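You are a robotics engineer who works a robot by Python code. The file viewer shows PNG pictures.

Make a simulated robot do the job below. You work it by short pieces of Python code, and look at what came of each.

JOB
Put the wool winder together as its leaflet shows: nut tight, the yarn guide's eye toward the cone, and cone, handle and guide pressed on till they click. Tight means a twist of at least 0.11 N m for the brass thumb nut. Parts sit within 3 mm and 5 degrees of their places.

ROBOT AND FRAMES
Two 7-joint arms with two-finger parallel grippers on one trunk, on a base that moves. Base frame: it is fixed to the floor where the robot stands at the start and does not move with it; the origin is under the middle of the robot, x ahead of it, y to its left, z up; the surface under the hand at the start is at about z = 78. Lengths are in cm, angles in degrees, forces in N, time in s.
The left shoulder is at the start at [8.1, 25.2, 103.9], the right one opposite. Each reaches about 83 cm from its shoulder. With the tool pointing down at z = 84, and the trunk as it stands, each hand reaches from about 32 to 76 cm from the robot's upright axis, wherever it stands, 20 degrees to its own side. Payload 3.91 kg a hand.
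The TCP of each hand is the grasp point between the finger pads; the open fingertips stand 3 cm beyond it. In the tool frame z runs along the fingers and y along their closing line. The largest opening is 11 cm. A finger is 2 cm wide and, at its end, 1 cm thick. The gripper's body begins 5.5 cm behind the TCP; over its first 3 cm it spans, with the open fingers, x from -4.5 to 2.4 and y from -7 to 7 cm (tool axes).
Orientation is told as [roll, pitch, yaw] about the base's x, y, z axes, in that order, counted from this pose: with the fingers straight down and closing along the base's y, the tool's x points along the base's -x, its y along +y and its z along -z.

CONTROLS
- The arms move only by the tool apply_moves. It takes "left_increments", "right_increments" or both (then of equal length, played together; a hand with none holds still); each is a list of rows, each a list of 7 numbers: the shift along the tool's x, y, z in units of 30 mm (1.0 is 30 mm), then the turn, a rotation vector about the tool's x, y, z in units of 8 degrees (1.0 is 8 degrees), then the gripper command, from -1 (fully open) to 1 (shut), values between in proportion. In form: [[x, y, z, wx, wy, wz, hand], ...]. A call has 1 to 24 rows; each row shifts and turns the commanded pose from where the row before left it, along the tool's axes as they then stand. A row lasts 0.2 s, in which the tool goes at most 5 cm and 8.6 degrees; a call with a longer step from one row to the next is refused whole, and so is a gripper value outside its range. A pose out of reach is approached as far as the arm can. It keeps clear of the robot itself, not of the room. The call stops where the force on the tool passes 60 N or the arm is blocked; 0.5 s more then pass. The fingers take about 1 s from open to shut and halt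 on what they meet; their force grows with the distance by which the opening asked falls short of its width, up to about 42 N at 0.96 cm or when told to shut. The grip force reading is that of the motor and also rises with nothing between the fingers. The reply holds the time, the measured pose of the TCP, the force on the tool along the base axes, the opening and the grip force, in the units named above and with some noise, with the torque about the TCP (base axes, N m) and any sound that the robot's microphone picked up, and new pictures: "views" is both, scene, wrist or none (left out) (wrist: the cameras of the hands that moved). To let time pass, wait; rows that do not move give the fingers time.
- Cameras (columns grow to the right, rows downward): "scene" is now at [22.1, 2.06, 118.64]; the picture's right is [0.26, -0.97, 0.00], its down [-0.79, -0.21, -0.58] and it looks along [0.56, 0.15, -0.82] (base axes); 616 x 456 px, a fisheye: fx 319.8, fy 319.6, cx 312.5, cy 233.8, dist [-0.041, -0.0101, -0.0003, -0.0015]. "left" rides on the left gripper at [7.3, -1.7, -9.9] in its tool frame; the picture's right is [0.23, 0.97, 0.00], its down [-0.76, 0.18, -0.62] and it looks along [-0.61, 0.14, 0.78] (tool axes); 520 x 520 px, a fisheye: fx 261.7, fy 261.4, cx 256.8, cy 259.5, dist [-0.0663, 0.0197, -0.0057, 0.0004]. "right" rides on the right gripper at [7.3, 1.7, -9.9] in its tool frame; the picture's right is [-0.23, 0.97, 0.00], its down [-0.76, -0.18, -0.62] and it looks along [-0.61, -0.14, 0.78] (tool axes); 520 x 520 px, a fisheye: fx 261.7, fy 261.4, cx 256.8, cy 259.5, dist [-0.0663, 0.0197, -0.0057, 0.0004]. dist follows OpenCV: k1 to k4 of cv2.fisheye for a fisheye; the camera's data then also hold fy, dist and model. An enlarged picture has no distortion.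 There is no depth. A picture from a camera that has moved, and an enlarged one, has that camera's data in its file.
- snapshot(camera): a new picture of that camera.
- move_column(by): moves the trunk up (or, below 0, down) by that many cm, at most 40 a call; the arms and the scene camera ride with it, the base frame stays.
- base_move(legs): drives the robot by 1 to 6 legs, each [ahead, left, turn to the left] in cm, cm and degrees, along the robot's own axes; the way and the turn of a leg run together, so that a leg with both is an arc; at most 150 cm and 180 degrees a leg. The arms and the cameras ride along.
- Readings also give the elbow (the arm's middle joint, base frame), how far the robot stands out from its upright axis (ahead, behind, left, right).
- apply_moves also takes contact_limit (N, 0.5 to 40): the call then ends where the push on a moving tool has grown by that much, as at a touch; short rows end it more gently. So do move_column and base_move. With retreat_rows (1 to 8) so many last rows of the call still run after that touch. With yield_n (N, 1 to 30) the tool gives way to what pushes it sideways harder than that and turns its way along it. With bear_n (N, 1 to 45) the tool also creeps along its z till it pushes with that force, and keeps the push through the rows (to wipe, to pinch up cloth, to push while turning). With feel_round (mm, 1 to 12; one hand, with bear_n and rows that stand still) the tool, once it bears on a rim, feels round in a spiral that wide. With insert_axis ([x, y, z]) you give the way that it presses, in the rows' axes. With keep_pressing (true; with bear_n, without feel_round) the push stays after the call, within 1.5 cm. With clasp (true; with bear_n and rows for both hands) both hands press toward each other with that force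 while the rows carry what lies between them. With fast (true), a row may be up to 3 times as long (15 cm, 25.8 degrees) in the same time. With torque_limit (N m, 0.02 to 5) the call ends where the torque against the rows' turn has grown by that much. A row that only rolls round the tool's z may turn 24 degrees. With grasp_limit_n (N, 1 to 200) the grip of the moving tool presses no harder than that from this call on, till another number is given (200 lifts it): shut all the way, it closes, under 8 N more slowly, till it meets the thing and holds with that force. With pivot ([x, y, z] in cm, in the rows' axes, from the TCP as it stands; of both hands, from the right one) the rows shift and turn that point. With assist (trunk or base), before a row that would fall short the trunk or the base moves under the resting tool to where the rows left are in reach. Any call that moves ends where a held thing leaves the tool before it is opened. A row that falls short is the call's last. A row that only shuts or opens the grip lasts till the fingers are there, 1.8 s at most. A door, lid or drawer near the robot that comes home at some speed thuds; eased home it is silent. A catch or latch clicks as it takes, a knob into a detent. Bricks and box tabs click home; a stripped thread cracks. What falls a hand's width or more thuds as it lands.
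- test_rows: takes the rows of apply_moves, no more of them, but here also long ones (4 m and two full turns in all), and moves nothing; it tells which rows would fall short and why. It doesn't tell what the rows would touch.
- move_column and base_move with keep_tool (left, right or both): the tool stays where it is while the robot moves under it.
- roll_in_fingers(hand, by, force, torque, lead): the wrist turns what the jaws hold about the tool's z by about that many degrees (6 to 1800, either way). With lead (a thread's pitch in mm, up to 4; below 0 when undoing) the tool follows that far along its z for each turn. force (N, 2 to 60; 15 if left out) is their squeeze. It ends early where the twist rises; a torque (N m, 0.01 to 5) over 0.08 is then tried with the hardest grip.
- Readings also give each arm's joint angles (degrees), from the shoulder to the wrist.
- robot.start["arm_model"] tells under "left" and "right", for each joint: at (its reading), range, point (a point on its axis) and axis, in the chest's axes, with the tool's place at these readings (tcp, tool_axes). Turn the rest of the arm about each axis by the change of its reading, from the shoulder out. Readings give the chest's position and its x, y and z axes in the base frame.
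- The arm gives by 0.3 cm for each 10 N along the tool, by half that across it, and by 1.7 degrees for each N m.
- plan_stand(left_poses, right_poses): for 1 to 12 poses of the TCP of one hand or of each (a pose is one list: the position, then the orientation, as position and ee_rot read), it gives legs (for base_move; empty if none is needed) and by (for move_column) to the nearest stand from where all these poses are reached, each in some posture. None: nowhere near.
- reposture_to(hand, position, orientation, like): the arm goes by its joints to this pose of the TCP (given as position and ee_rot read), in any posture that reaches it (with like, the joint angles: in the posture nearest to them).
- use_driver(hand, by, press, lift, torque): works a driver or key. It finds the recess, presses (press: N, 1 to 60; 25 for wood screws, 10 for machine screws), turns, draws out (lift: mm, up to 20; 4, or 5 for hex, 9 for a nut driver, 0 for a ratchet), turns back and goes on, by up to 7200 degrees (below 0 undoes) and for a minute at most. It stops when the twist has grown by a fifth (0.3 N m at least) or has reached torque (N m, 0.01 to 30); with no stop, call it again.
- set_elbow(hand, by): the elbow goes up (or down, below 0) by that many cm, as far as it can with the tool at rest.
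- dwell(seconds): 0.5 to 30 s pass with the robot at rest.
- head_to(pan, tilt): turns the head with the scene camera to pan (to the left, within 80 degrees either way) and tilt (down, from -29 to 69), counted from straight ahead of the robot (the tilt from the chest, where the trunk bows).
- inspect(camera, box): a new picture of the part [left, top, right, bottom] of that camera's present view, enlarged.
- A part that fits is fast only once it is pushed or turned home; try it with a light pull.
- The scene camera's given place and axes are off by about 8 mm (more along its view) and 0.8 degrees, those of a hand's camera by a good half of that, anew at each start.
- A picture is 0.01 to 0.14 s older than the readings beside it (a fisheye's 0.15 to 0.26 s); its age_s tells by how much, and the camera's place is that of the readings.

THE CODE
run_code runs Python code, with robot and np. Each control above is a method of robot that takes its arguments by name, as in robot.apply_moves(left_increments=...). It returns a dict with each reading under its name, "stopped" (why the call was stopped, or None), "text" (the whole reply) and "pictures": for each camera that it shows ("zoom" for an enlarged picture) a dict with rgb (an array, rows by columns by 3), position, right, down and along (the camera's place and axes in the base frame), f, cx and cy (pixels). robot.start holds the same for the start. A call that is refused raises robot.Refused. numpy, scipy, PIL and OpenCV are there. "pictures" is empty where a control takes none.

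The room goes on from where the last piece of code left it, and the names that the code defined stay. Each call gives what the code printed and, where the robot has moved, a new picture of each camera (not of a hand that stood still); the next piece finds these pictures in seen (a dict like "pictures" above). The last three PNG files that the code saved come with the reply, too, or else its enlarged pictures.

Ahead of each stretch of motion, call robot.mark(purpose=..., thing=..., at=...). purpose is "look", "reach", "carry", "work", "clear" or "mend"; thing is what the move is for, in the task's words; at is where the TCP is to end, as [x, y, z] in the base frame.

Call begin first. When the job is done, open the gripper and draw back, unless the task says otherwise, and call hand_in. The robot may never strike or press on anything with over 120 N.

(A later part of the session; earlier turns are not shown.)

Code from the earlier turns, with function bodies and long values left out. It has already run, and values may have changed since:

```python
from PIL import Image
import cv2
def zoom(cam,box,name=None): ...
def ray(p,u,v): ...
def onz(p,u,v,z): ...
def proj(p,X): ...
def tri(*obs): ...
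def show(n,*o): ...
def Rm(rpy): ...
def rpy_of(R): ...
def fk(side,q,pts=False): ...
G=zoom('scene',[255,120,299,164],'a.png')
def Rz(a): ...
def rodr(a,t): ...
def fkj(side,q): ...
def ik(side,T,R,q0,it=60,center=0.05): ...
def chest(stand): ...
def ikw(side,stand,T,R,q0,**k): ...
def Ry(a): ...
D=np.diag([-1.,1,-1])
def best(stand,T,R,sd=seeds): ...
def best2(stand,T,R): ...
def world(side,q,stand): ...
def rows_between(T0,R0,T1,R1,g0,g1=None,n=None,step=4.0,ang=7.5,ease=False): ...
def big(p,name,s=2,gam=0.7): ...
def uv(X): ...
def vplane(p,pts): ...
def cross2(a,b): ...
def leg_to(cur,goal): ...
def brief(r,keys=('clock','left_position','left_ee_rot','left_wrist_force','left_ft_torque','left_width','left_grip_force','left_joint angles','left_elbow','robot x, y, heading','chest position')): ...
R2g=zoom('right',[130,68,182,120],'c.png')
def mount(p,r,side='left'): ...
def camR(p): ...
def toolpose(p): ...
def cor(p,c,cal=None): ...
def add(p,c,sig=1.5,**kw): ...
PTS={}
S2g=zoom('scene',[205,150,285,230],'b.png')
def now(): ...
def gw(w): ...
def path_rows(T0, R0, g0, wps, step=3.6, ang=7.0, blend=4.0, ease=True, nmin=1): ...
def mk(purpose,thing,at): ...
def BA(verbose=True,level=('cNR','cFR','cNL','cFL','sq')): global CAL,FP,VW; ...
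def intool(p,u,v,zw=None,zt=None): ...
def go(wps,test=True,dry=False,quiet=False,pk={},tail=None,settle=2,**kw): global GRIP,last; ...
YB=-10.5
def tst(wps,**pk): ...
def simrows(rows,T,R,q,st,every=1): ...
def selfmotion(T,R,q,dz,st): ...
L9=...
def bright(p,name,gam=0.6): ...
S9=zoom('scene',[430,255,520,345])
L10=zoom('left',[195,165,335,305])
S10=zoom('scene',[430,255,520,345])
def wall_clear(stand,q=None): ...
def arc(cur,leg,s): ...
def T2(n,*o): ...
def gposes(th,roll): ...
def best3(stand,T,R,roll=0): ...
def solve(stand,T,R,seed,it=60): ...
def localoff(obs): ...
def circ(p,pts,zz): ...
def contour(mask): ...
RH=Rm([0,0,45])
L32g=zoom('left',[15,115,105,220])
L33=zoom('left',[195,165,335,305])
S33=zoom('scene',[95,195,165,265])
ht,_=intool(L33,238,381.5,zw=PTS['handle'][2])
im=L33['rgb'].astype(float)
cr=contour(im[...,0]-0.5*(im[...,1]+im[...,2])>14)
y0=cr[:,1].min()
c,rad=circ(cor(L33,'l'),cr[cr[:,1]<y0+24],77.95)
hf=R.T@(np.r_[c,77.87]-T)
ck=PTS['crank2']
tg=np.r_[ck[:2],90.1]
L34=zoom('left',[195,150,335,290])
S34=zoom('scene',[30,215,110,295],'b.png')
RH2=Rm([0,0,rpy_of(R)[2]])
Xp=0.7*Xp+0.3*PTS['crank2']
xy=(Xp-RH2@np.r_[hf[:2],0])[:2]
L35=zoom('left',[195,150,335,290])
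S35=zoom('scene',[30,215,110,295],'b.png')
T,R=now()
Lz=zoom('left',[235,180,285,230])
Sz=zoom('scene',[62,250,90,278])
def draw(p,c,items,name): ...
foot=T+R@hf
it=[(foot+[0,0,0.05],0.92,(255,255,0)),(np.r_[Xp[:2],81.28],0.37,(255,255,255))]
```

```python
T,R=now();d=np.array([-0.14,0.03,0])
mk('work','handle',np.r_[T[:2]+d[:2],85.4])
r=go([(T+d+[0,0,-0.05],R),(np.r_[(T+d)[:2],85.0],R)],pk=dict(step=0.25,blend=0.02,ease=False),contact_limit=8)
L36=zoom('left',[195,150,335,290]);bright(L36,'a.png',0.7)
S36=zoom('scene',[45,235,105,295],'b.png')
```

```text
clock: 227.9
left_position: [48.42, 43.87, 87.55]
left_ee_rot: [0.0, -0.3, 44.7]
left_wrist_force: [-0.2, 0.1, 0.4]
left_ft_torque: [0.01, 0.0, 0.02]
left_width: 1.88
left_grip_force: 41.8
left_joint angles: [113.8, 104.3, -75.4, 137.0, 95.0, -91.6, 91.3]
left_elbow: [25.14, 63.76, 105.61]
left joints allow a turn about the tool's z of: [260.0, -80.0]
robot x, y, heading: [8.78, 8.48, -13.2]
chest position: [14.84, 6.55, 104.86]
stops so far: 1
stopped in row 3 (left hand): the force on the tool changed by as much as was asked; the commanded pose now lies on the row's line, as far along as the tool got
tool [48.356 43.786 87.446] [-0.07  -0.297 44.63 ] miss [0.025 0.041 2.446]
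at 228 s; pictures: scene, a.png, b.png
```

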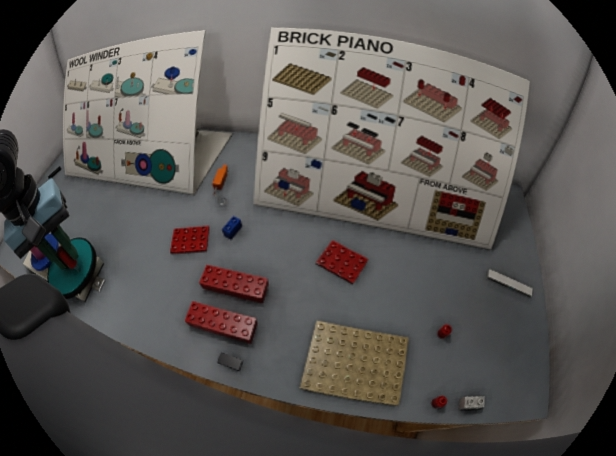

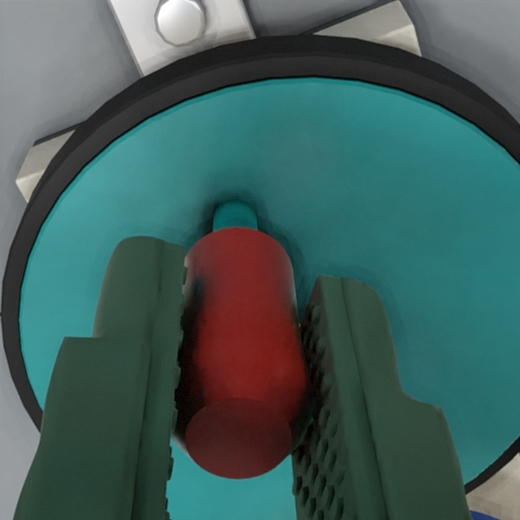

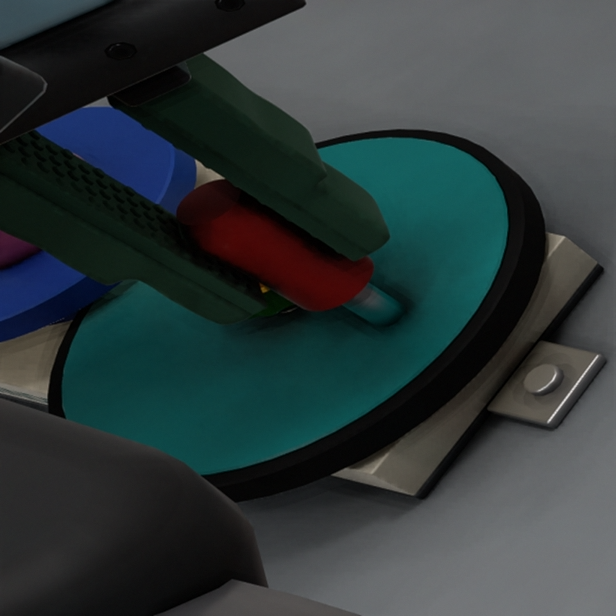

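```python
r=robot.apply_moves(left_increments=[[0,0,0,0,0,0,1]]*4,bear_n=12,feel_round=3);last=r;brief(r);T,R=now();print(T,rpy_of(R))
L37=zoom('left',[195,150,335,290]);bright(L37,'a.png',0.7)
S37=zoom('scene',[45,235,105,295],'b.png')
```

```text
clock: 230.9
left_position: [48.32, 43.76, 85.6]
left_ee_rot: [0.4, -0.5, 44.6]
left_wrist_force: [0.3, -0.1, 0.5]
left_mean force: [-0.13, -0.78, 3.34]
left_ft_torque: [-0.03, -0.03, -0.03]
left_width: 1.88
left_grip_force: 42.0
left_joint angles: [111.2, 104.2, -77.4, 137.6, 91.9, -88.5, 91.9]
left_elbow: [25.12, 64.06, 105.59]
left joints allow a turn about the tool's z of: [260.0, -80.0]
the left tool went since the first touch: [-0.02, -0.12, -0.11]
robot x, y, heading: [8.78, 8.48, -13.2]
chest position: [14.84, 6.55, 104.86]
heard: snap
stops so far: 1
stopped in row 4 (left hand): it sank and bears again, or is held from two sides; the commanded pose is now the measured one
[48.321 43.575 85.551] [ 0.384 -0.543 44.538]
at 231 s; pictures: scene, left, a.png, b.png
```

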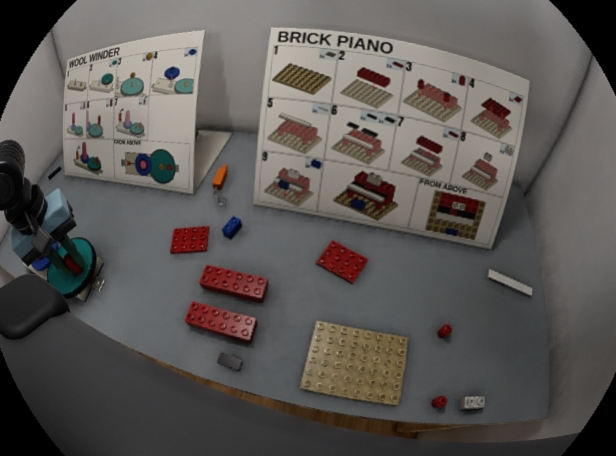

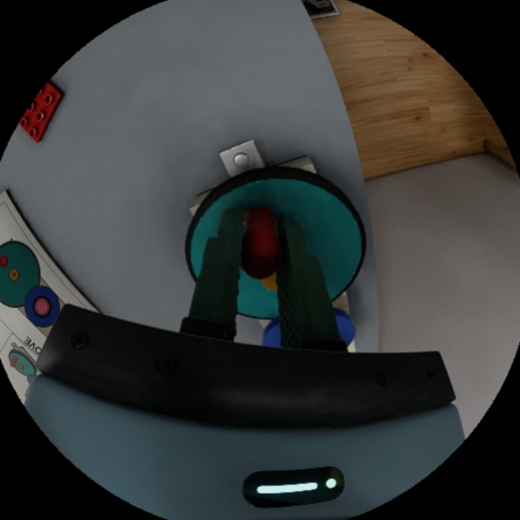

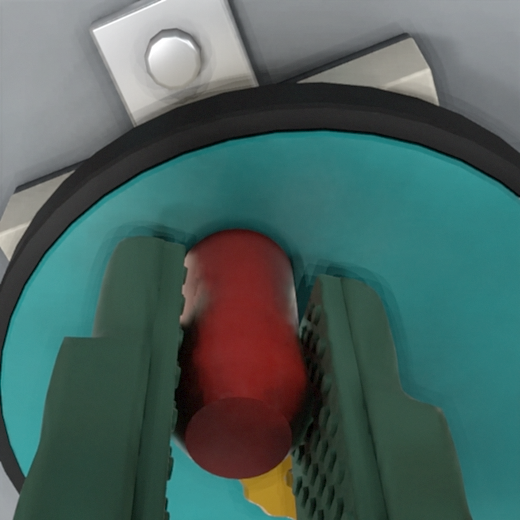

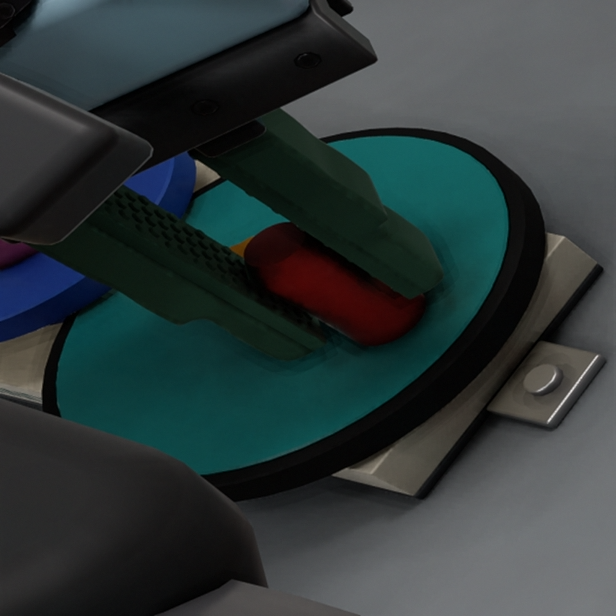

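```python
add(L32g,'l',2,gb1=(285,429),gb2=(271,401),gNR=(237,435),gNL=(266,461),gFL=(232,491),gFR=(203,471),leaf1=(358,490),leaf2=(120,227),bs1=(172,168),bs2=(215,163))
add(S2g,'s',3,gNL=(254,222),gNR=(316,231),gFL=(307,113),gFR=(366,121),bs1=(399,490),bs2=(352,537))
add(G,'s',3,gNL=(250,315),gNR=(303,326),gFL=(308,226),gFR=(362,238),bs1=(353,548),bs2=(306,583))
add(R2g,'r',3,gNL=(322,266),gNR=(293,285),gFL=(384,366),gFR=(360,387),bs1=(38,134),bs2=(11,70))
BA(verbose=['gNL','gNR','gFL','gFR','gb1','gb2','leaf1','leaf2','bs1','bs2','sq'])
def totool(p,c,lp):
    T,R=toolpose(lp);q=cor(p,c);q['position']=R.T@(q['position']-T)
    for k in('right','down','along'): q[k]=R.T@q[k]
    return q
a=totool(S33,'s',L33);b=totool(S9,'s',L9);c=totool(S10,'s',L10);d=totool(S35,'s',L35)
for n,pa,pb,pc_ in [('top A',(177,187),(502,210),(381,318)),('top B',(264,92),(334,152),(243,254)),('low B',(381,160),(303,278),(212,365)),('low A',(302,262),(456,333),(340,419))]:
    print(n,tri((b,*pb),(c,*pc_)))
print(a['position'],b['position'],d['position'])
for nm,pa,pb in [('1',(177,187),(334,152)),('2',(264,92),(502,210)),('3',(381,160),(456,333)),('4',(302,262),(303,278))]:
    print(nm,tri((a,*pa),(b,*pb)))
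```

```text
cost 72.8 572
{'s': array([ 0.138, -0.069, -0.552,  0.381,  0.429, -0.742]), 'l': array([-0.206, -0.705,  1.172, -0.125,  0.168, -0.1  ]), 'r': array([-0.087, -0.298,  0.119,  0.677, -0.072,  0.259])} [0.944 0.067 3.053] l in tool [-0.222 -0.16   1.356]
sd l [0.023 0.067 0.096 0.072 0.065 0.058] fp [0.016 0.02  0.107]
gNL [69.19 23.63 79.43]; gNR [69.03 22.07 79.45]; gFL [73.24 23.37 79.45]; gFR [73.23 21.84 79.36]; gb1 [67.44 23.04 78.57]; gb2 [66.71 21.98 78.61]; leaf1 [67.75 27.23 78.  ]; leaf2 [65.6  15.46 77.85]; bs1 [60.63 17.7  80.12]; bs2 [59.24 18.42 80.1 ]; sq [51.88 62.57 79.9 ]
big [('wpin', 'r', 2.5), ('stud', 'l', -3.0)]
fing [-0.638 -0.18  -0.864 -0.58   0.538 -0.159 -0.278 -0.383  0.272  0.366
 -0.105 -0.31   0.314  0.237 -0.429 -0.024  0.494  0.358 -0.159 -0.287
 -0.475  0.626]
views [0.046 0.047 0.03  0.031 0.047 0.02 ]
top A (array([  7.748,  -2.507, -13.186]), [0.07, 0.07])
top B (array([  7.133,  -0.279, -11.087]), [0.05, 0.05])
low B (array([  8.944,  -1.394, -10.029]), [0.03, 0.03])
low A (array([  8.628,  -3.445, -11.182]), [0.02, 0.02])
[ 39.554  -3.559 -37.137] [ 27.291   0.249 -33.71 ] [ 40.129 -14.92  -31.477]
1 (array([  8.135,  -0.379, -12.343]), [0.2, 0.2])
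2 (array([  7.264,  -2.539, -12.718]), [0.05, 0.05])
3 (array([  8.887,  -3.406, -11.542]), [0.05, 0.05])
4 (array([  9.676,  -1.345, -11.013]), [0.05, 0.05])
at 231 s; pictures: none, as the robot has not moved
```

```python
gN=(PTS['gNL']+PTS['gNR'])/2;gF=(PTS['gFL']+PTS['gFR'])/2;GAZ=np.degrees(np.arctan2(*(gF-gN)[[1,0]]));GC=(gN+gF)/2;GC[2]=78.66
print(GAZ,GC,np.linalg.norm(gF-gN),np.linalg.norm(PTS['gNL']-PTS['gNR']));SQ=PTS['sq']
TH=48
def gposes(th):
    Rp=Rz(GAZ)@Ry(-th)@D;tip=GC+Rz(GAZ)@[0.7,0,0];tip[2]=77.88+0.18+np.sin(np.radians(th));Tp=tip-Rp[:,2]*3.05
    Q=Rz(YB)@Ry(90)@Rz(-GAZ)
    return Tp,Rp,SQ+[0,0,2.1]+Q@(Tp-GC),Q@Rp
Tp,Rp,Tq,Rq=gposes(TH);print(Tp,rpy_of(Rp),Tq,rpy_of(Rq))
st=last['robot x, y, heading'];T,R=now()
seq=[(T+[0,0,4.5],R,gw(3)),(Tp+[-7,0.5,9],Rp,gw(3)),(Tp,Rp,1),(Tp+[-4,0,8],Rp,1),(np.array([60,42,96]),Rm([0,-5,-7]),1),(Tq+[5,0,9],Rq,1),(Tq+[0,0,4],Rq,1),(Tq,Rq,1)]
def longrows(T,R,seq,nper=3):
    rows=[]
    for T1,R1,g in seq: rows+=rows_between(T,R,T1,R1,g,n=nper);T,R=T1,R1
    return rows
rows=longrows(T,R,seq);print(robot.test_rows(left_increments=rows)['text'])
print('min-norm from present posture');q=simrows(longrows(T,R,seq,8),T,R,last['left_joint angles'],st,every=8)
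q=selfmotion(T+[0,0,4.5],R,last['left_joint angles'],12,st)
q=simrows(longrows(T+[0,0,4.5],R,seq[1:],8),T+[0,0,4.5],R,q,st,every=4)
```

```text
-3.376294658216324 [71.173 22.728 78.66 ] 4.140770297773855 1.5598948991740285
[69.609 22.82  80.844] [ -0.    -48.     -3.376] [54.031 62.176 83.562] [  0.   42.  -10.5]
left hand would fall short: row 17, 18, 19, 20, 21, 22, 23, 24 (row 17: joint 1, 6 at its end (1 is at the shoulder); short by 3.7 cm and 9.0 degrees; another posture of the arm reaches the last pose; with assist the robot looks for a place from which the rows are in reach)
min-norm from present posture
1 [48. 44. 86.] [111. 103. -77. 138.  92. -89.  93.] elbow [ 26.  64. 106.] 0.0
9 [50. 41. 90.] [115.  97. -71. 140.  93. -95.  95.] elbow [ 29.  64. 105.] 0.0
17 [63. 23. 89.] [110.  63. -81. 139.  36. -88.  85.] elbow [ 46.  55. 100.] 0.0
25 [69. 23. 82.] [104.  59. -85. 125.  27. -77.  84.] elbow [47. 53. 98.] 0.0
33 [65. 25. 90.] [113.  66. -78. 135.  46. -85.  78.] elbow [ 45.  56. 101.] 0.0
41 [60. 45. 96.] [ 123.   83.  -71.  110.   97. -108.   34.] elbow [ 36.  62. 105.] 0.0
49 [58. 62. 92.] [ 166.   69. -147.   68.  104. -115.   -9.] elbow [ 41.  58. 111.] 4.7
57 [54. 62. 87.] [ 169.   80. -147.   80.   98. -115.   -2.] elbow [ 36.  61. 107.] 4.0
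64 [54. 62. 84.] [ 161.   80. -147.   79.   99. -114.   -3.] elbow [ 37.  61. 107.] 0.0
[113. 102. -70. 137.  98. -96.  93.] [ 26.  64. 106.] 0.0
[101. 103. -60. 137.  99. -93.  93.] [ 26.  64. 107.] 0.0
[ 90. 106. -50. 137. 100. -89.  92.] [ 25.  64. 109.] 0.0
[ 78. 109. -41. 137. 102. -84.  91.] [ 25.  64. 112.] 0.0
[ 67. 114. -34. 137. 104. -77.  89.] [ 25.  62. 115.] 0.0
[ 61. 118. -31. 137. 106. -72.  88.] [ 25.  61. 118.]
1 [50. 41. 90.] [ 55. 114. -22. 140.  99. -73.  92.] elbow [ 27.  62. 116.] 0.0
5 [57. 31. 90.] [ 10. 121.  20. 144.  68. -64. 108.] elbow [ 38.  56. 120.] 0.2
9 [63. 23. 89.] [-10. 136.  30. 139.  39. -62. 118.] elbow [ 46.  48. 120.] 0.0
13 [67. 23. 84.] [-20. 138.  30. 131.  32. -60. 121.] elbow [ 49.  47. 117.] 0.0
17 [69. 23. 82.] [-25. 140.  31. 125.  30. -57. 122.] elbow [ 50.  46. 116.] 0.0
21 [67. 23. 86.] [-17. 138.  30. 131.  35. -59. 119.] elbow [ 48.  47. 118.] 0.0
25 [65. 25. 90.] [ -4. 134.  26. 135.  50. -54. 107.] elbow [ 44.  50. 121.] 0.0
29 [62. 35. 93.] [ 21. 124.   9. 127.  96. -53.  55.] elbow [ 35.  56. 122.] 0.0
33 [60. 45. 96.] [ 29. 119.   2. 110. 117. -78.  25.] elbow [ 33.  58. 120.] 0.0
37 [59. 55. 94.] [ 13. 121.   2.  87. 122. -97.   3.] elbow [ 37.  57. 119.] 0.0
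41 [58. 62. 92.] [  -6.  123.    3.   68.  121. -107.  -15.] elbow [ 42.  55. 116.] 0.0
45 [56. 62. 89.] [  -1.  120.   -1.   75.  119. -104.  -11.] elbow [ 40.  57. 116.] 0.0
49 [54. 62. 87.] [   2.  117.   -4.   80.  117. -102.   -8.] elbow [ 39.  58. 115.] 0.0
53 [54. 62. 85.] [ -1. 116.  -3.  80. 117. -99.  -8.] elbow [ 40.  58. 114.] 0.0
56 [54. 62. 84.] [ -5. 116.  -1.  79. 117. -97.  -8.] elbow [ 40.  58. 114.] 0.0
at 231 s; pictures: scene
```

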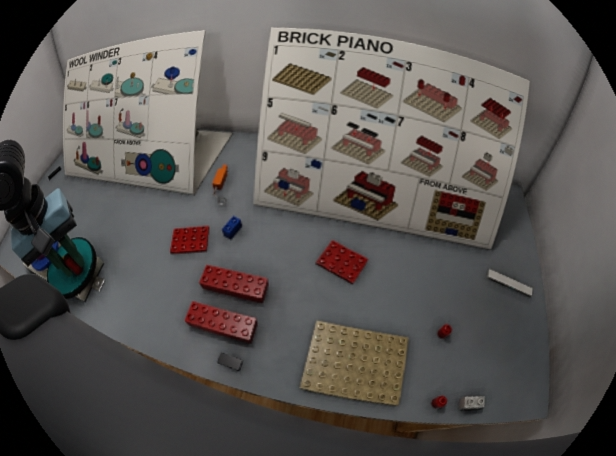

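```python
T,R=now();mk('clear','handle',T+[0,0,4.3])
rows=[[0,0,0,0,0,0,gw(2.9)]]+path_rows(T,R,gw(2.9),[(T+[0,0,4.3],R,gw(3.0))],step=2.4)
r=robot.apply_moves(left_increments=rows);GRIP=gw(3.0);brief(r)
mk('reach','yarn guide',Tp)
r=robot.set_elbow(hand='left',by=round(116.0-r['left_elbow'][2],1));brief(r);last=r
L38=zoom('left',[175,110,375,310],'a.png')
T,R=now();Th=Tp+Rz(GAZ)@[-3.6,0,4.6]
seq=[(np.array([60,33,90.5]),Rm([0,-22,18]),gw(3)),(Th,Rp,gw(3)),(Tp,Rp,1),(Tp+[-4,0,8],Rp,1),(np.array([60,42,96]),Rm([0,-5,-7]),1),(Tq+[5,0,9],Rq,1),(Tq+[0,0,4],Rq,1),(Tq,Rq,1)]
t=robot.test_rows(left_increments=longrows(T,R,seq))['text'];print(t)
if 'every row' in t:
    r=go([(np.array([60,33,90.5]),Rm([0,-22,18]),gw(3)),(Th+[-1,0.6,1.6],Rp,gw(3)),(Th,Rp,gw(3))],pk=dict(step=3.2,ang=7.0,blend=5))
    L39=zoom('left',[180,130,360,310]);bright(L39,'b.png',0.8)
    S39=zoom('scene',[170,140,260,230],'c.png')
```

```text
clock: 232.3
left_position: [48.37, 43.72, 89.85]
left_ee_rot: [0.4, -0.7, 44.6]
left_wrist_force: [0.7, -0.8, 0.0]
left_ft_torque: [0.01, -0.01, -0.01]
left_width: 2.91
left_grip_force: 0.0
left_joint angles: [113.8, 103.9, -70.2, 136.8, 98.5, -95.6, 91.9]
left_elbow: [25.37, 63.84, 105.73]
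left joints allow a turn about the tool's z of: [260.0, -80.0]
robot x, y, heading: [8.78, 8.48, -13.2]
chest position: [14.85, 6.56, 104.86]
stops so far: 1
clock: 234.2
left_position: [48.38, 43.72, 89.81]
left_ee_rot: [0.5, -0.5, 44.6]
left_wrist_force: [0.1, -0.5, 0.6]
left_ft_torque: [0.03, -0.01, -0.01]
left_width: 2.91
left_grip_force: 0.0
left_joint angles: [69.9, 115.0, -37.3, 136.8, 104.5, -77.2, 88.2]
left_elbow: [24.39, 62.07, 115.22]
robot x, y, heading: [8.78, 8.48, -13.2]
chest position: [14.85, 6.56, 104.89]
stops so far: 1
left hand would fall short: row 17, 18, 19, 20, 21, 22, 23, 24 (row 17: joint 1, 6 at its end (1 is at the shoulder); short by 3.3 cm and 8.0 degrees; another posture of the arm reaches the last pose; with assist the robot looks for a place from which the rows are in reach)
at 234 s; pictures: scene, left, a.png
```

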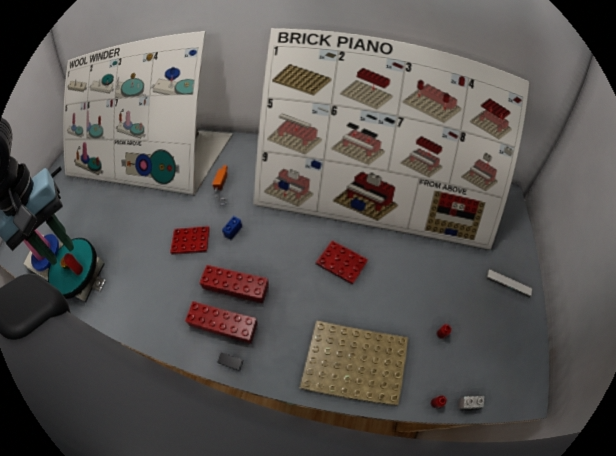

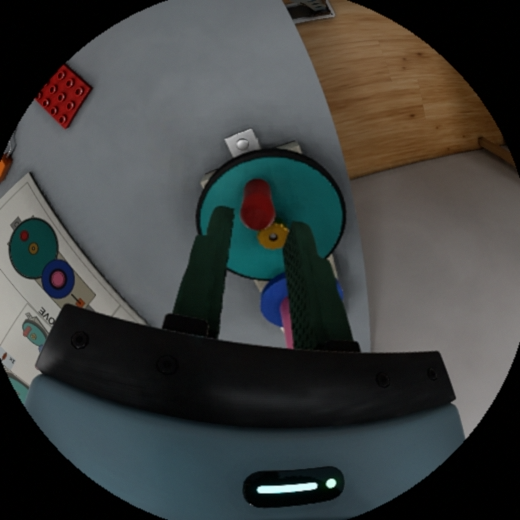

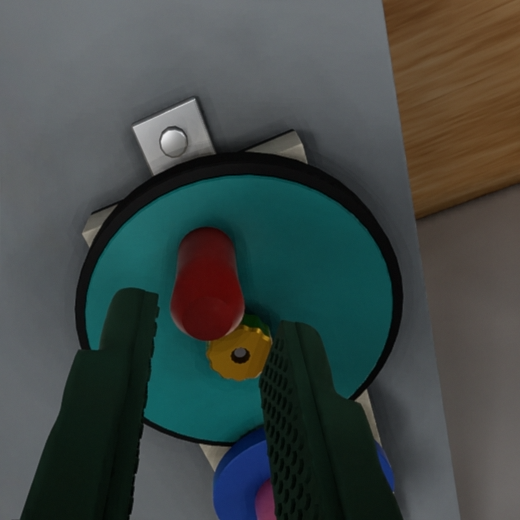

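```python
T,R=now()
tail=[(Th,Rp,gw(3)),(Tp,Rp,1),(Tp+[-4,0,8],Rp,1)]
pl=[(Tq+[5,0,9],Rq,1),(Tq+[0,0,4],Rq,1),(Tq,Rq,1)]
def tt(name,seq,nper=3):
    print(name,robot.test_rows(left_increments=longrows(T,R,seq,nper))['text'][:150])
for nm,m1 in [('a',([60,33,90.5],Rm([0,-22,18]))),('b',([60,42,92],Rm([0,0,20]))),('c',([58,34,97],Rm([0,-10,15]))),('d',([62,36,90],Rm([20,-22,18]))),('e',([60,33,90],Rm([-20,-22,18])))]:
    for nm2,m2 in [('1',([60,42,96],Rm([0,-5,-7]))),('2',([58,35,94],Rm([0,15,-7]))),('3',([55,45,98],Rm([0,-20,-7])))]:
        tt(nm+nm2,[(np.array(m1[0]),m1[1],gw(3))]+tail+[(np.array(m2[0]),m2[1],1)]+pl)
tt('direct place',[(np.array([58,48,96]),Rm([0,10,10]),1)]+pl)
```

```text
a1 left hand would fall short: row 17, 18, 19, 20, 21, 22, 23, 24 (row 17: joint 1, 6 at its end (1 is at the shoulder); short by 3.3 cm and 8.0 degrees;
a2 left hand would fall short: row 17, 18, 19, 20, 21, 22, 23, 24 (row 17: joint 1, 6 at its end (1 is at the shoulder); short by 4.0 cm and 4.0 degrees;
a3 every row is in reach
b1 left hand would fall short: row 17, 18, 19, 20, 21, 22, 23, 24 (row 17: joint 1, 6 at its end (1 is at the shoulder); short by 3.3 cm and 8.0 degrees;
b2 left hand would fall short: row 17, 18, 19, 20, 21, 22, 23, 24 (row 17: joint 1, 6 at its end (1 is at the shoulder); short by 4.0 cm and 4.0 degrees;
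b3 every row is in reach
c1 left hand would fall short: row 17, 18, 19, 20, 21, 22, 23, 24 (row 17: joint 1, 6 at its end (1 is at the shoulder); short by 3.3 cm and 8.0 degrees;
c2 left hand would fall short: row 17, 18, 19, 20, 21, 22, 23, 24 (row 17: joint 1, 6 at its end (1 is at the shoulder); short by 4.0 cm and 4.0 degrees;
c3 every row is in reach
d1 left hand would fall short: row 17, 18, 19, 20, 21, 22, 23, 24 (row 17: joint 1, 6 at its end (1 is at the shoulder); short by 3.3 cm and 8.0 degrees;
d2 left hand would fall short: row 17, 18, 19, 20, 21, 22, 23, 24 (row 17: joint 1, 6 at its end (1 is at the shoulder); short by 4.0 cm and 4.0 degrees;
d3 every row is in reach
e1 left hand would fall short: row 17, 18, 19, 20, 21, 22, 23, 24 (row 17: joint 1, 6 at its end (1 is at the shoulder); short by 3.3 cm and 8.0 degrees;
e2 left hand would fall short: row 17, 18, 19, 20, 21, 22, 23, 24 (row 17: joint 1, 6 at its end (1 is at the shoulder); short by 4.0 cm and 4.0 degrees;
e3 every row is in reach
direct place every row is in reach
at 234 s; pictures: scene
```

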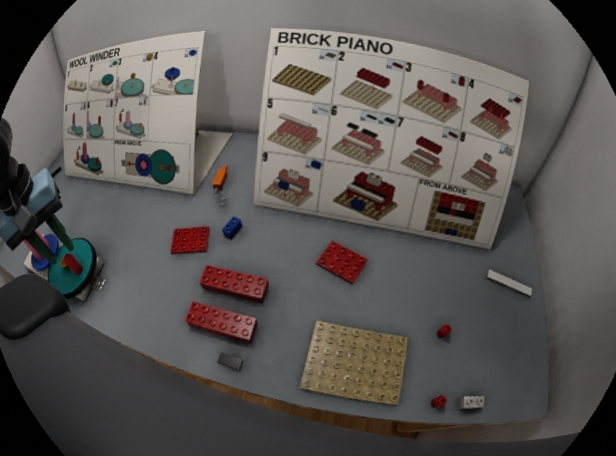

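```python
r=go([(np.array([60,33,90.5]),Rm([0,-22,18]),gw(3)),(Th+[-1,0.6,1.6],Rp,gw(3)),(Th,Rp,gw(3))],pk=dict(step=3.2,ang=7.0,blend=5))
L39=zoom('left',[180,130,360,310]);bright(L39,'b.png',0.8)
S39=zoom('scene',[170,140,260,230],'c.png')
for n in ('gNL','gNR','gFL','gFR','gb1','gb2','leaf1'): print(n,proj(cor(L39,'l'),PTS[n]))
```

```text
clock: 237.2
left_position: [66.2, 23.07, 85.32]
left_ee_rot: [0.1, -48.3, -3.5]
left_wrist_force: [-0.6, -0.6, 0.0]
left_mean force: [0.49, -0.17, -0.03]
left_ft_torque: [-0.01, -0.04, 0.0]
left_width: 2.91
left_grip_force: 0.0
left_joint angles: [81.5, 57.8, -53.7, 133.5, 27.0, -89.6, 71.3]
left_elbow: [44.26, 53.28, 91.6]
left joints allow a turn about the tool's z of: [280.0, -180.0]
robot x, y, heading: [8.78, 8.48, -13.2]
chest position: [14.84, 6.56, 104.84]
stops so far: 1
tool [66.166 23.049 85.328] [  0.034 -48.265  -3.391] miss [ 0.151  0.017 -0.116]
gNL [280.31  157.099]
gNR [214.502 140.849]
gFL [244.736 211.413]
gFR [193.695 197.804]
gb1 [276.16   75.825]
gb2 [228.62  45.18]
leaf1 [468.368 100.669]
at 237 s; pictures: scene, left, b.png, c.png
```

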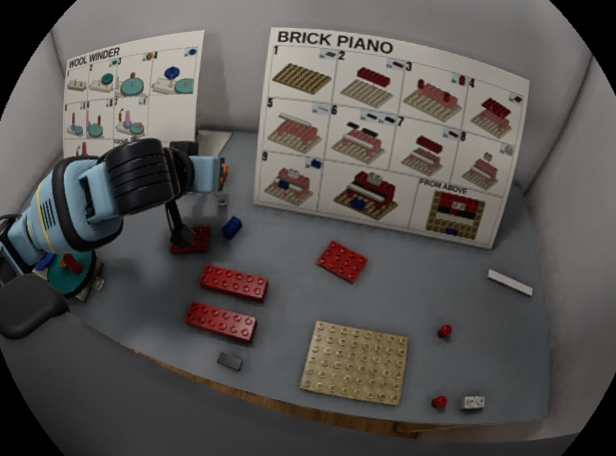

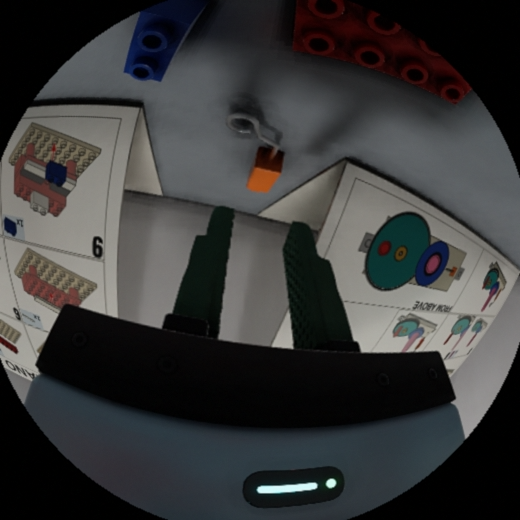

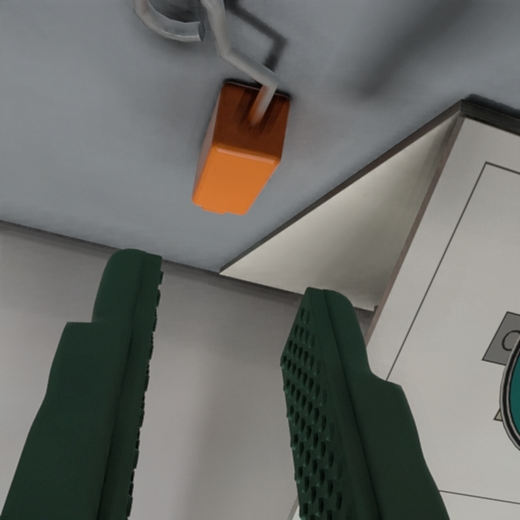

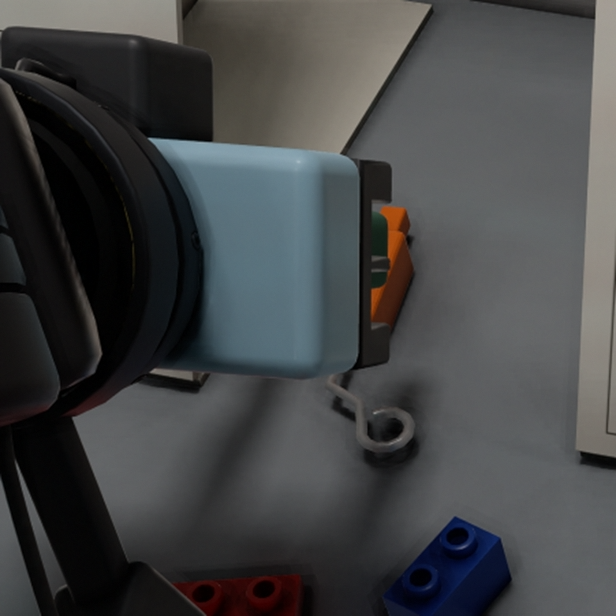

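```python
Rz1=zoom('right',[170,0,300,40],'a.png')
Sz=zoom('scene',[0,190,120,310],'b.png')
st=last['robot x, y, heading'];q=np.array(last['left_joint angles']);t,r_,P=world('left',q,st);print(P)
T,R=now();qq=selfmotion(T,R,q,20,st)
```

```text
[[ 20.662  24.387 103.993]
 [ 22.26   31.202 103.993]
 [ 28.03   38.526 100.423]
 [ 43.846  53.739  92.042]
 [ 48.37   44.634  93.519]
 [ 51.89   24.626  98.384]
 [ 56.     24.42   94.731]]
[ 83.  57. -56. 133.  26. -90.  72.] [44. 53. 92.] 0.0
[ 92.  59. -67. 133.  28. -87.  77.] [45. 54. 95.] 0.0
[102.  61. -78. 133.  30. -84.  82.] [46. 54. 98.] 0.0
[112.  61. -89. 133.  31. -81.  87.] [ 46.  54. 100.] 0.0
[ 122.   61. -101.  133.   32.  -79.   91.] [ 47.  54. 103.] 0.0
[ 132.   60. -112.  133.   33.  -76.   96.] [ 47.  53. 106.] 0.0
[ 141.   57. -123.  133.   34.  -73.  101.] [ 48.  53. 109.] 0.0
[ 150.   53. -133.  133.   34.  -69.  107.] [ 48.  51. 112.] 0.0
[ 150.   53. -133.  133.   34.  -69.  107.] [ 48.  51. 112.]
at 237 s; pictures: a.png, b.png
```

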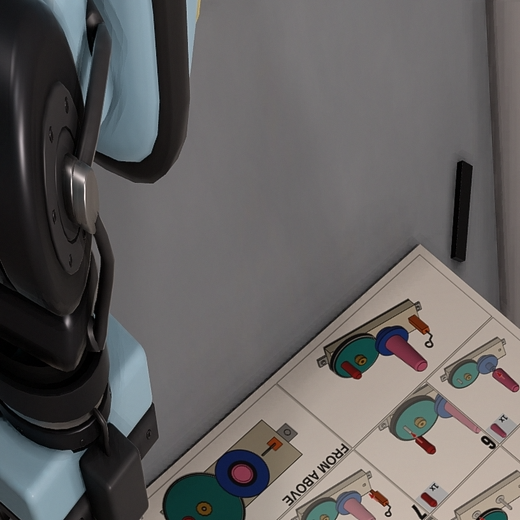

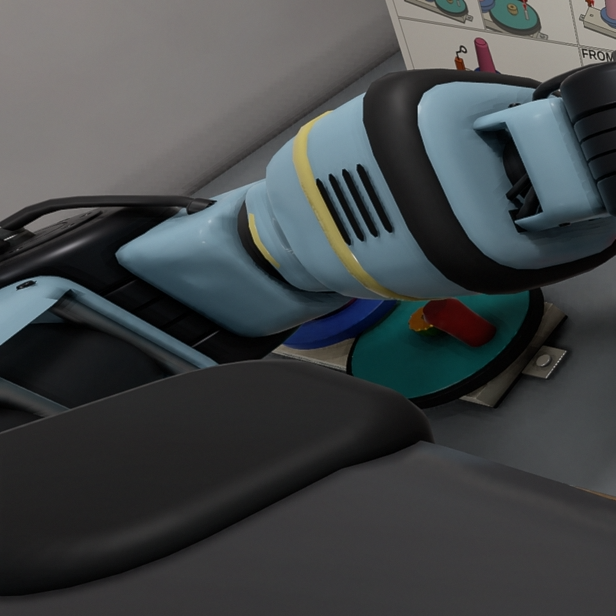

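```python
cp_=np.array([[50.5+(2.1-0.55*s)*np.cos(a),55.33+(2.1-0.55*s)*np.sin(a),82.6+8.5*s] for s in np.linspace(0,1,18) for a in np.linspace(0,2*np.pi,24,endpoint=False)])
def dcyl(X,c,a,r,h):
    d=X-c;z=d@a;rho=np.linalg.norm(d-np.outer(z,a),axis=1);dr=rho-r;dz=np.abs(z)-h
    return (np.hypot(np.maximum(dr,0),np.maximum(dz,0))+np.minimum(np.maximum(dr,dz),0)).min()
EOFF=np.array(last['left_elbow'])-world('left',last['left_joint angles'],st)[2][3]
def gap(q,st=st,shift=np.zeros(3)):
    c,cr=chest(np.array(st));t,r_,P,A=fkj('left',q);P=c+P@cr.T+EOFF+shift;A=A@cr.T
    f=P[5]-P[4];L=np.linalg.norm(f);f/=L
    return round(dcyl(cp_,P[3],A[3],4.5,4.8),1),round(dcyl(cp_,P[4]-f*3.5,f,3.7,3.5),1),round(dcyl(cp_,P[4]+f*7,f,6,7),1),np.round(P[3],1),np.round(A[3],2)
q=np.array(last['left_joint angles']);print(gap(q))
c,cr=chest(np.array(st));q1=q.copy()
T,R=world('left',q,st)[:2]
for k in range(40):
    t,r_,P,A=fkj('left',q1);J=np.vstack([np.cross(A,t-P).T,20*A.T]);n=np.linalg.svd(J)[2][-1]
    n=n if world('left',q1+n,st)[2][3][2]>world('left',q1-n,st)[2][3][2] else -n
    q1=ikw('left',np.array(st),T,R,q1+2*n,it=3,center=0)[0]
    if k%3==0: print('elbow up',gap(q1)[:4])
for d in ([0,0,3],[0,-3,0],[-2,0,0],[0,-3,3]):
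    q2=q.copy()
    for s in np.linspace(0.2,1,5): q2=ikw('left',np.array(st),T+s*np.array(d),R,q2,it=8,center=0)[0]
    print(d,gap(q2)[:4],np.round(q2))
```

```text
(np.float64(0.4), np.float64(2.4), np.float64(9.4), array([44.3, 53.3, 91.6]), array([-0.24, -0.27, -0.93]))
elbow up (np.float64(0.4), np.float64(2.4), np.float64(9.4), array([44.4, 53.4, 92. ]))
elbow up (np.float64(0.4), np.float64(2.4), np.float64(9.4), array([44.6, 53.7, 93.1]))
elbow up (np.float64(0.4), np.float64(2.3), np.float64(9.3), array([44.9, 53.9, 94.2]))
elbow up (np.float64(0.4), np.float64(2.3), np.float64(9.3), array([45.1, 54.1, 95.2]))
elbow up (np.float64(0.3), np.float64(2.5), np.float64(9.1), array([45.3, 54.2, 96.2]))
elbow up (np.float64(0.5), np.float64(2.9), np.float64(9.0), array([45.5, 54.3, 97.2]))
elbow up (np.float64(1.5), np.float64(3.5), np.float64(8.8), array([45.7, 54.3, 98.2]))
elbow up (np.float64(2.4), np.float64(4.2), np.float64(8.7), array([45.9, 54.3, 99.1]))
elbow up (np.float64(3.4), np.float64(4.9), np.float64(8.7), array([ 46.1,  54.3, 100. ]))
elbow up (np.float64(4.3), np.float64(5.7), np.float64(8.8), array([ 46.3,  54.3, 101. ]))
elbow up (np.float64(5.3), np.float64(6.6), np.float64(8.9), array([ 46.4,  54.2, 101.9]))
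elbow up (np.float64(6.2), np.float64(7.4), np.float64(9.0), array([ 46.6,  54.1, 102.8]))
elbow up (np.float64(7.2), np.float64(8.3), np.float64(9.3), array([ 46.7,  53.9, 103.8]))
elbow up (np.float64(8.1), np.float64(9.3), np.float64(9.6), array([ 46.9,  53.8, 104.8]))
[0, 0, 3] (np.float64(0.1), np.float64(3.2), np.float64(10.2), array([45.1, 53. , 92.6])) [ 85.  57. -52. 134.  32. -93.  70.]
[0, -3, 0] (np.float64(-0.3), np.float64(5.3), np.float64(12.3), array([46.2, 50.4, 90.3])) [ 83.  52. -56. 132.  25. -94.  72.]
[-2, 0, 0] (np.float64(0.7), np.float64(2.3), np.float64(9.3), array([43.8, 53.7, 91.6])) [ 81.  59. -54. 137.  26. -92.  73.]
[0, -3, 3] (np.float64(-0.0), np.float64(6.2), np.float64(13.2), array([47.1, 50.1, 91.4])) [ 87.  51. -54. 133.  29. -97.  71.]
at 237 s; pictures: none, as the robot has not moved
```

```python
for s_ in [(6.8,8.2,-13.2),(8.78,8.48,-13.2)]:
    b=solve(s_,Tq,Rq,[10,120,-30,90,125,-90,-10]);c_=solve(s_,Tq+[0,0,5],Rq,b[1]);print(s_,round(b[0]),round(c_[0]),np.round(b[1]),'wall',round(wall_clear(s_),1))
T,R=now();mk('mend','elbow too near the cone',T+[-2,-0.2,0])
r=robot.base_move(legs=[[-1.9,-0.6,0]]);brief(r);last=r
if not r['stopped']:
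    r=robot.set_elbow(hand='left',by=15);brief(r);last=r
    Sz=zoom('scene',[0,190,120,310],'b.png')
```

```text
(6.8, 8.2, -13.2) 18 14 [-12. 119.   2.  73. 120. -97. -11.] wall 3.6
(8.78, 8.48, -13.2) 20 16 [ -5. 118.  -4.  79. 119. -95.  -9.] wall 4.3
clock: 238.3
left_position: [64.26, 22.96, 85.5]
left_ee_rot: [0.2, -48.2, -3.4]
left_wrist_force: [0.5, 0.2, 0.1]
left_ft_torque: [0.01, 0.03, -0.03]
left_width: 2.91
left_grip_force: 0.0
left_joint angles: [81.6, 57.7, -53.7, 133.4, 27.1, -89.6, 71.3]
left_elbow: [42.36, 53.12, 91.68]
robot x, y, heading: [6.56, 8.11, -13.8]
chest position: [12.96, 6.48, 104.79]
stops so far: 1
clock: 240.6
left_position: [64.32, 22.99, 85.46]
left_ee_rot: [0.1, -48.2, -3.4]
left_wrist_force: [0.4, -0.7, 0.2]
left_ft_torque: [-0.01, 0.02, 0.03]
left_width: 2.91
left_grip_force: 0.0
left_joint angles: [135.3, 60.7, -114.9, 133.5, 33.8, -74.9, 96.2]
left_elbow: [44.9, 53.01, 105.94]
robot x, y, heading: [6.56, 8.11, -13.8]
chest position: [12.93, 6.48, 104.82]
stops so far: 1
at 241 s; pictures: scene, right, left, b.png
```

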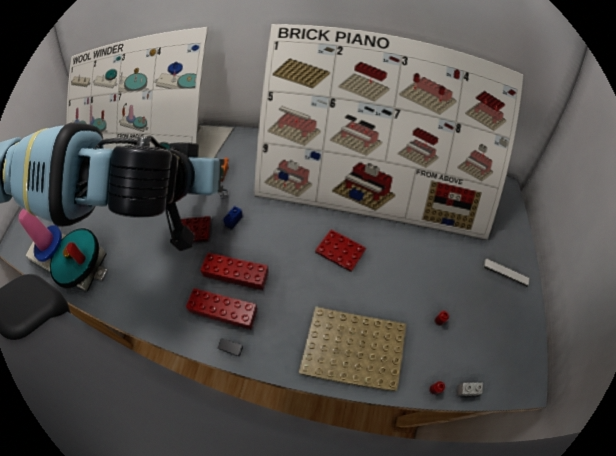

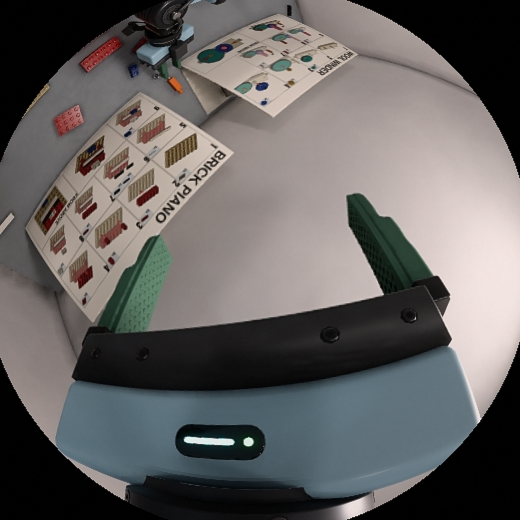

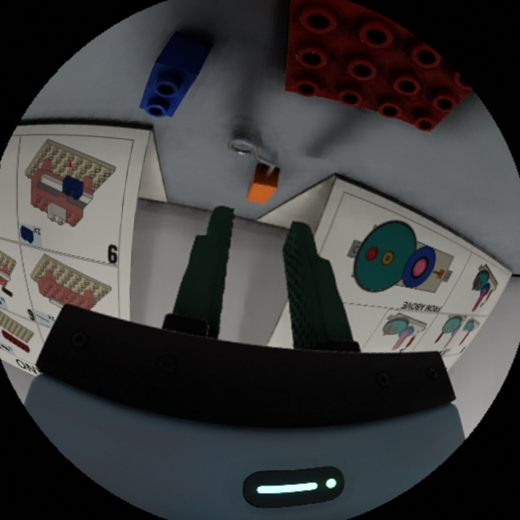

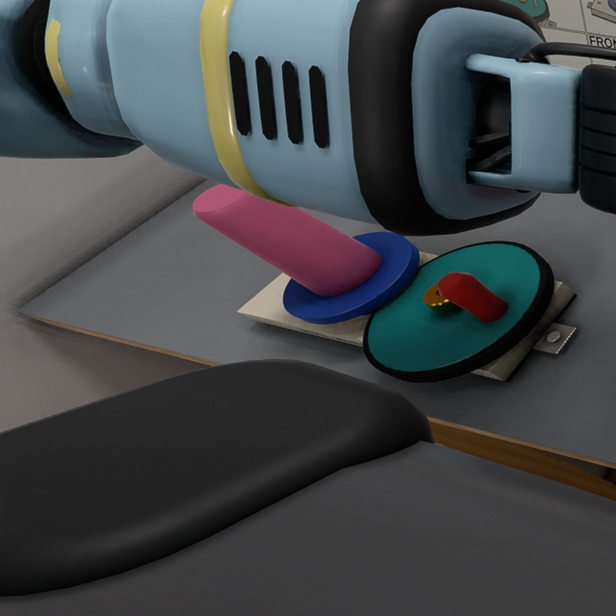

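```python
print('cone top pred',proj(cor(Sz,'s'),[50.5,55.33,91.1]))
add(L39,'l',3,gNL=(282,158),gNR=(213,143),gb1=(274,81),gb2=(225,50));BA(verbose=['gNL','gNR','gFL','gFR'])
gN=(PTS['gNL']+PTS['gNR'])/2;gF=(PTS['gFL']+PTS['gFR'])/2;GAZ=np.degrees(np.arctan2(*(gF-gN)[[1,0]]));GC=(gN+gF)/2;GC[2]=78.66
Tp,Rp,Tq,Rq=gposes(TH);print(GAZ,Tp)
mk('reach','yarn guide',Tp)
r=go([(Tp+Rz(GAZ)@[-1.0,0,1.3],Rp,gw(2.9))],pk=dict(step=2.0))
L40=zoom('left',[190,150,340,300]);bright(L40,'a.png',0.8)
for n in ('gNL','gNR','gFL','gFR'): print(n,proj(cor(L40,'l'),PTS[n]))
```

```text
cone top pred [221.573 198.631]
cost 73.6 586
{'s': array([ 0.143, -0.09 , -0.603,  0.396,  0.424, -0.741]), 'l': array([-0.203, -0.671,  1.112, -0.13 ,  0.157, -0.098]), 'r': array([-0.107, -0.278,  0.072,  0.665, -0.049,  0.282])} [0.946 0.071 2.999] l in tool [-0.21  -0.16   1.287]
sd l [0.022 0.052 0.057 0.072 0.064 0.058] fp [0.016 0.019 0.082]
gNL [69.2  23.65 79.46]; gNR [69.01 22.06 79.53]; gFL [73.22 23.36 79.53]; gFR [73.21 21.83 79.44]
big [('wpin', 'r', 2.5), ('stud', 'l', -3.0)]
fing [-0.547 -0.142 -0.77  -0.543  0.467 -0.188 -0.344 -0.4    0.214  0.358
 -0.061 -0.302  0.233  0.223 -0.361 -0.009  0.436  0.352 -0.116 -0.28
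 -0.432  0.637]
views [0.047 0.044 0.03  0.033 0.052 0.019]
-3.5906874053026985 [69.596 22.823 80.844]
clock: 242.2
left_position: [68.72, 23.13, 82.05]
left_ee_rot: [0.3, -48.0, -3.5]
left_wrist_force: [-0.7, 0.5, 0.3]
left_mean force: [0.17, -0.33, 0.1]
left_ft_torque: [-0.02, -0.03, -0.02]
left_width: 2.91
left_grip_force: 0.1
left_joint angles: [130.2, 57.5, -115.8, 122.7, 30.5, -67.3, 95.3]
left_elbow: [46.28, 51.75, 105.0]
left joints allow a turn about the tool's z of: [280.0, -90.0]
robot x, y, heading: [6.56, 8.11, -13.8]
chest position: [12.93, 6.52, 105.24]
stops so far: 1
tool [68.538 23.068 82.01 ] [  0.182 -47.886  -3.514] miss [-0.059  0.182 -0.134]
gNL [302.454 249.608]
gNR [198.556 230.832]
gFL [250.16  295.228]
gFR [175.157 276.504]
at 242 s; pictures: scene, left, a.png
```

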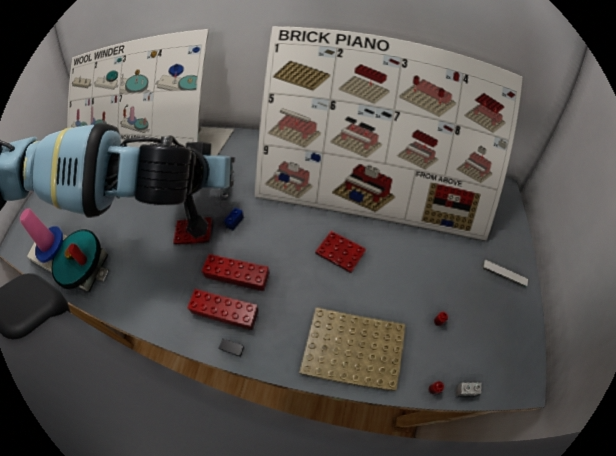

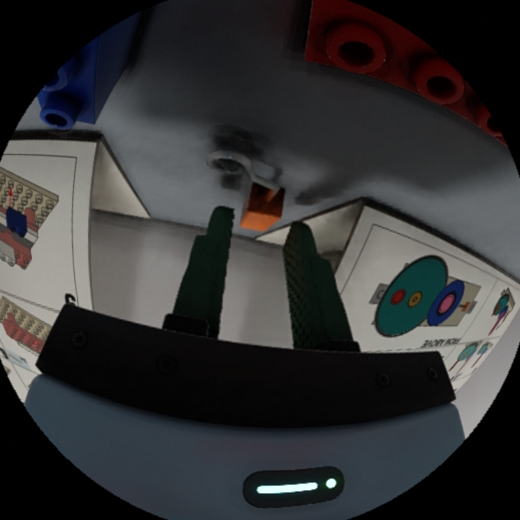

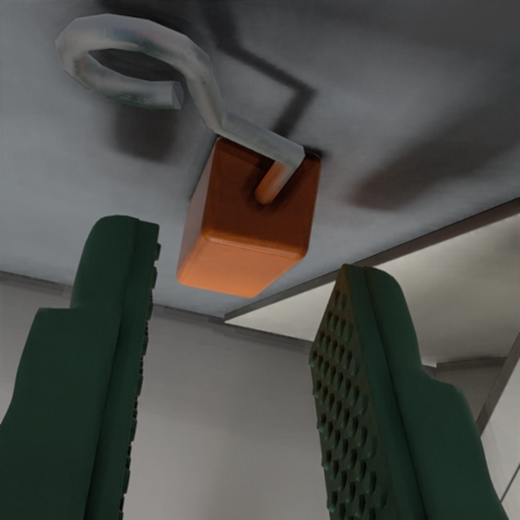

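```python
r=go([(Tp+[0,0.04,0.08],Rp,gw(2.6))],pk=dict(step=0.6,ease=False),contact_limit=5,settle=1)
if not r['stopped']:
    r=robot.apply_moves(left_increments=[[0,0,0,0,0,0,1]]*3);GRIP=1.0;last=r;brief(r)
L41=zoom('left',[180,150,350,320]);bright(L41,'a.png',0.8)
R41=zoom('right',[140,45,200,105],'b.png')
```

```text
clock: 244.1
left_position: [69.73, 22.84, 80.89]
left_ee_rot: [0.2, -47.8, -3.8]
left_wrist_force: [0.4, 0.4, -0.1]
left_ft_torque: [0.04, -0.02, 0.03]
left_width: 2.61
left_grip_force: 0.1
left_joint angles: [128.5, 56.4, -115.7, 119.9, 29.4, -65.4, 95.2]
left_elbow: [46.83, 50.82, 104.51]
left joints allow a turn about the tool's z of: [280.0, -180.0]
robot x, y, heading: [6.56, 8.11, -13.8]
chest position: [12.91, 6.52, 105.24]
stops so far: 1
tool [69.417 22.74  80.811] [  0.078 -47.993  -3.84 ] miss [-0.179 -0.123 -0.113]
clock: 245.1
left_position: [69.73, 22.9, 80.84]
left_ee_rot: [0.2, -47.8, -3.8]
left_wrist_force: [1.0, 0.2, 0.2]
left_mean force: [-0.09, 0.01, -0.02]
left_ft_torque: [0.01, -0.01, 0.01]
left_width: 1.58
left_grip_force: 42.5
left_joint angles: [128.5, 56.4, -115.7, 119.8, 29.4, -65.3, 95.1]
left_elbow: [46.83, 50.82, 104.51]
left joints allow a turn about the tool's z of: [280.0, -180.0]
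robot x, y, heading: [6.56, 8.11, -13.8]
chest position: [12.92, 6.51, 105.24]
stops so far: 1
at 245 s; pictures: scene, left, a.png, b.png
```

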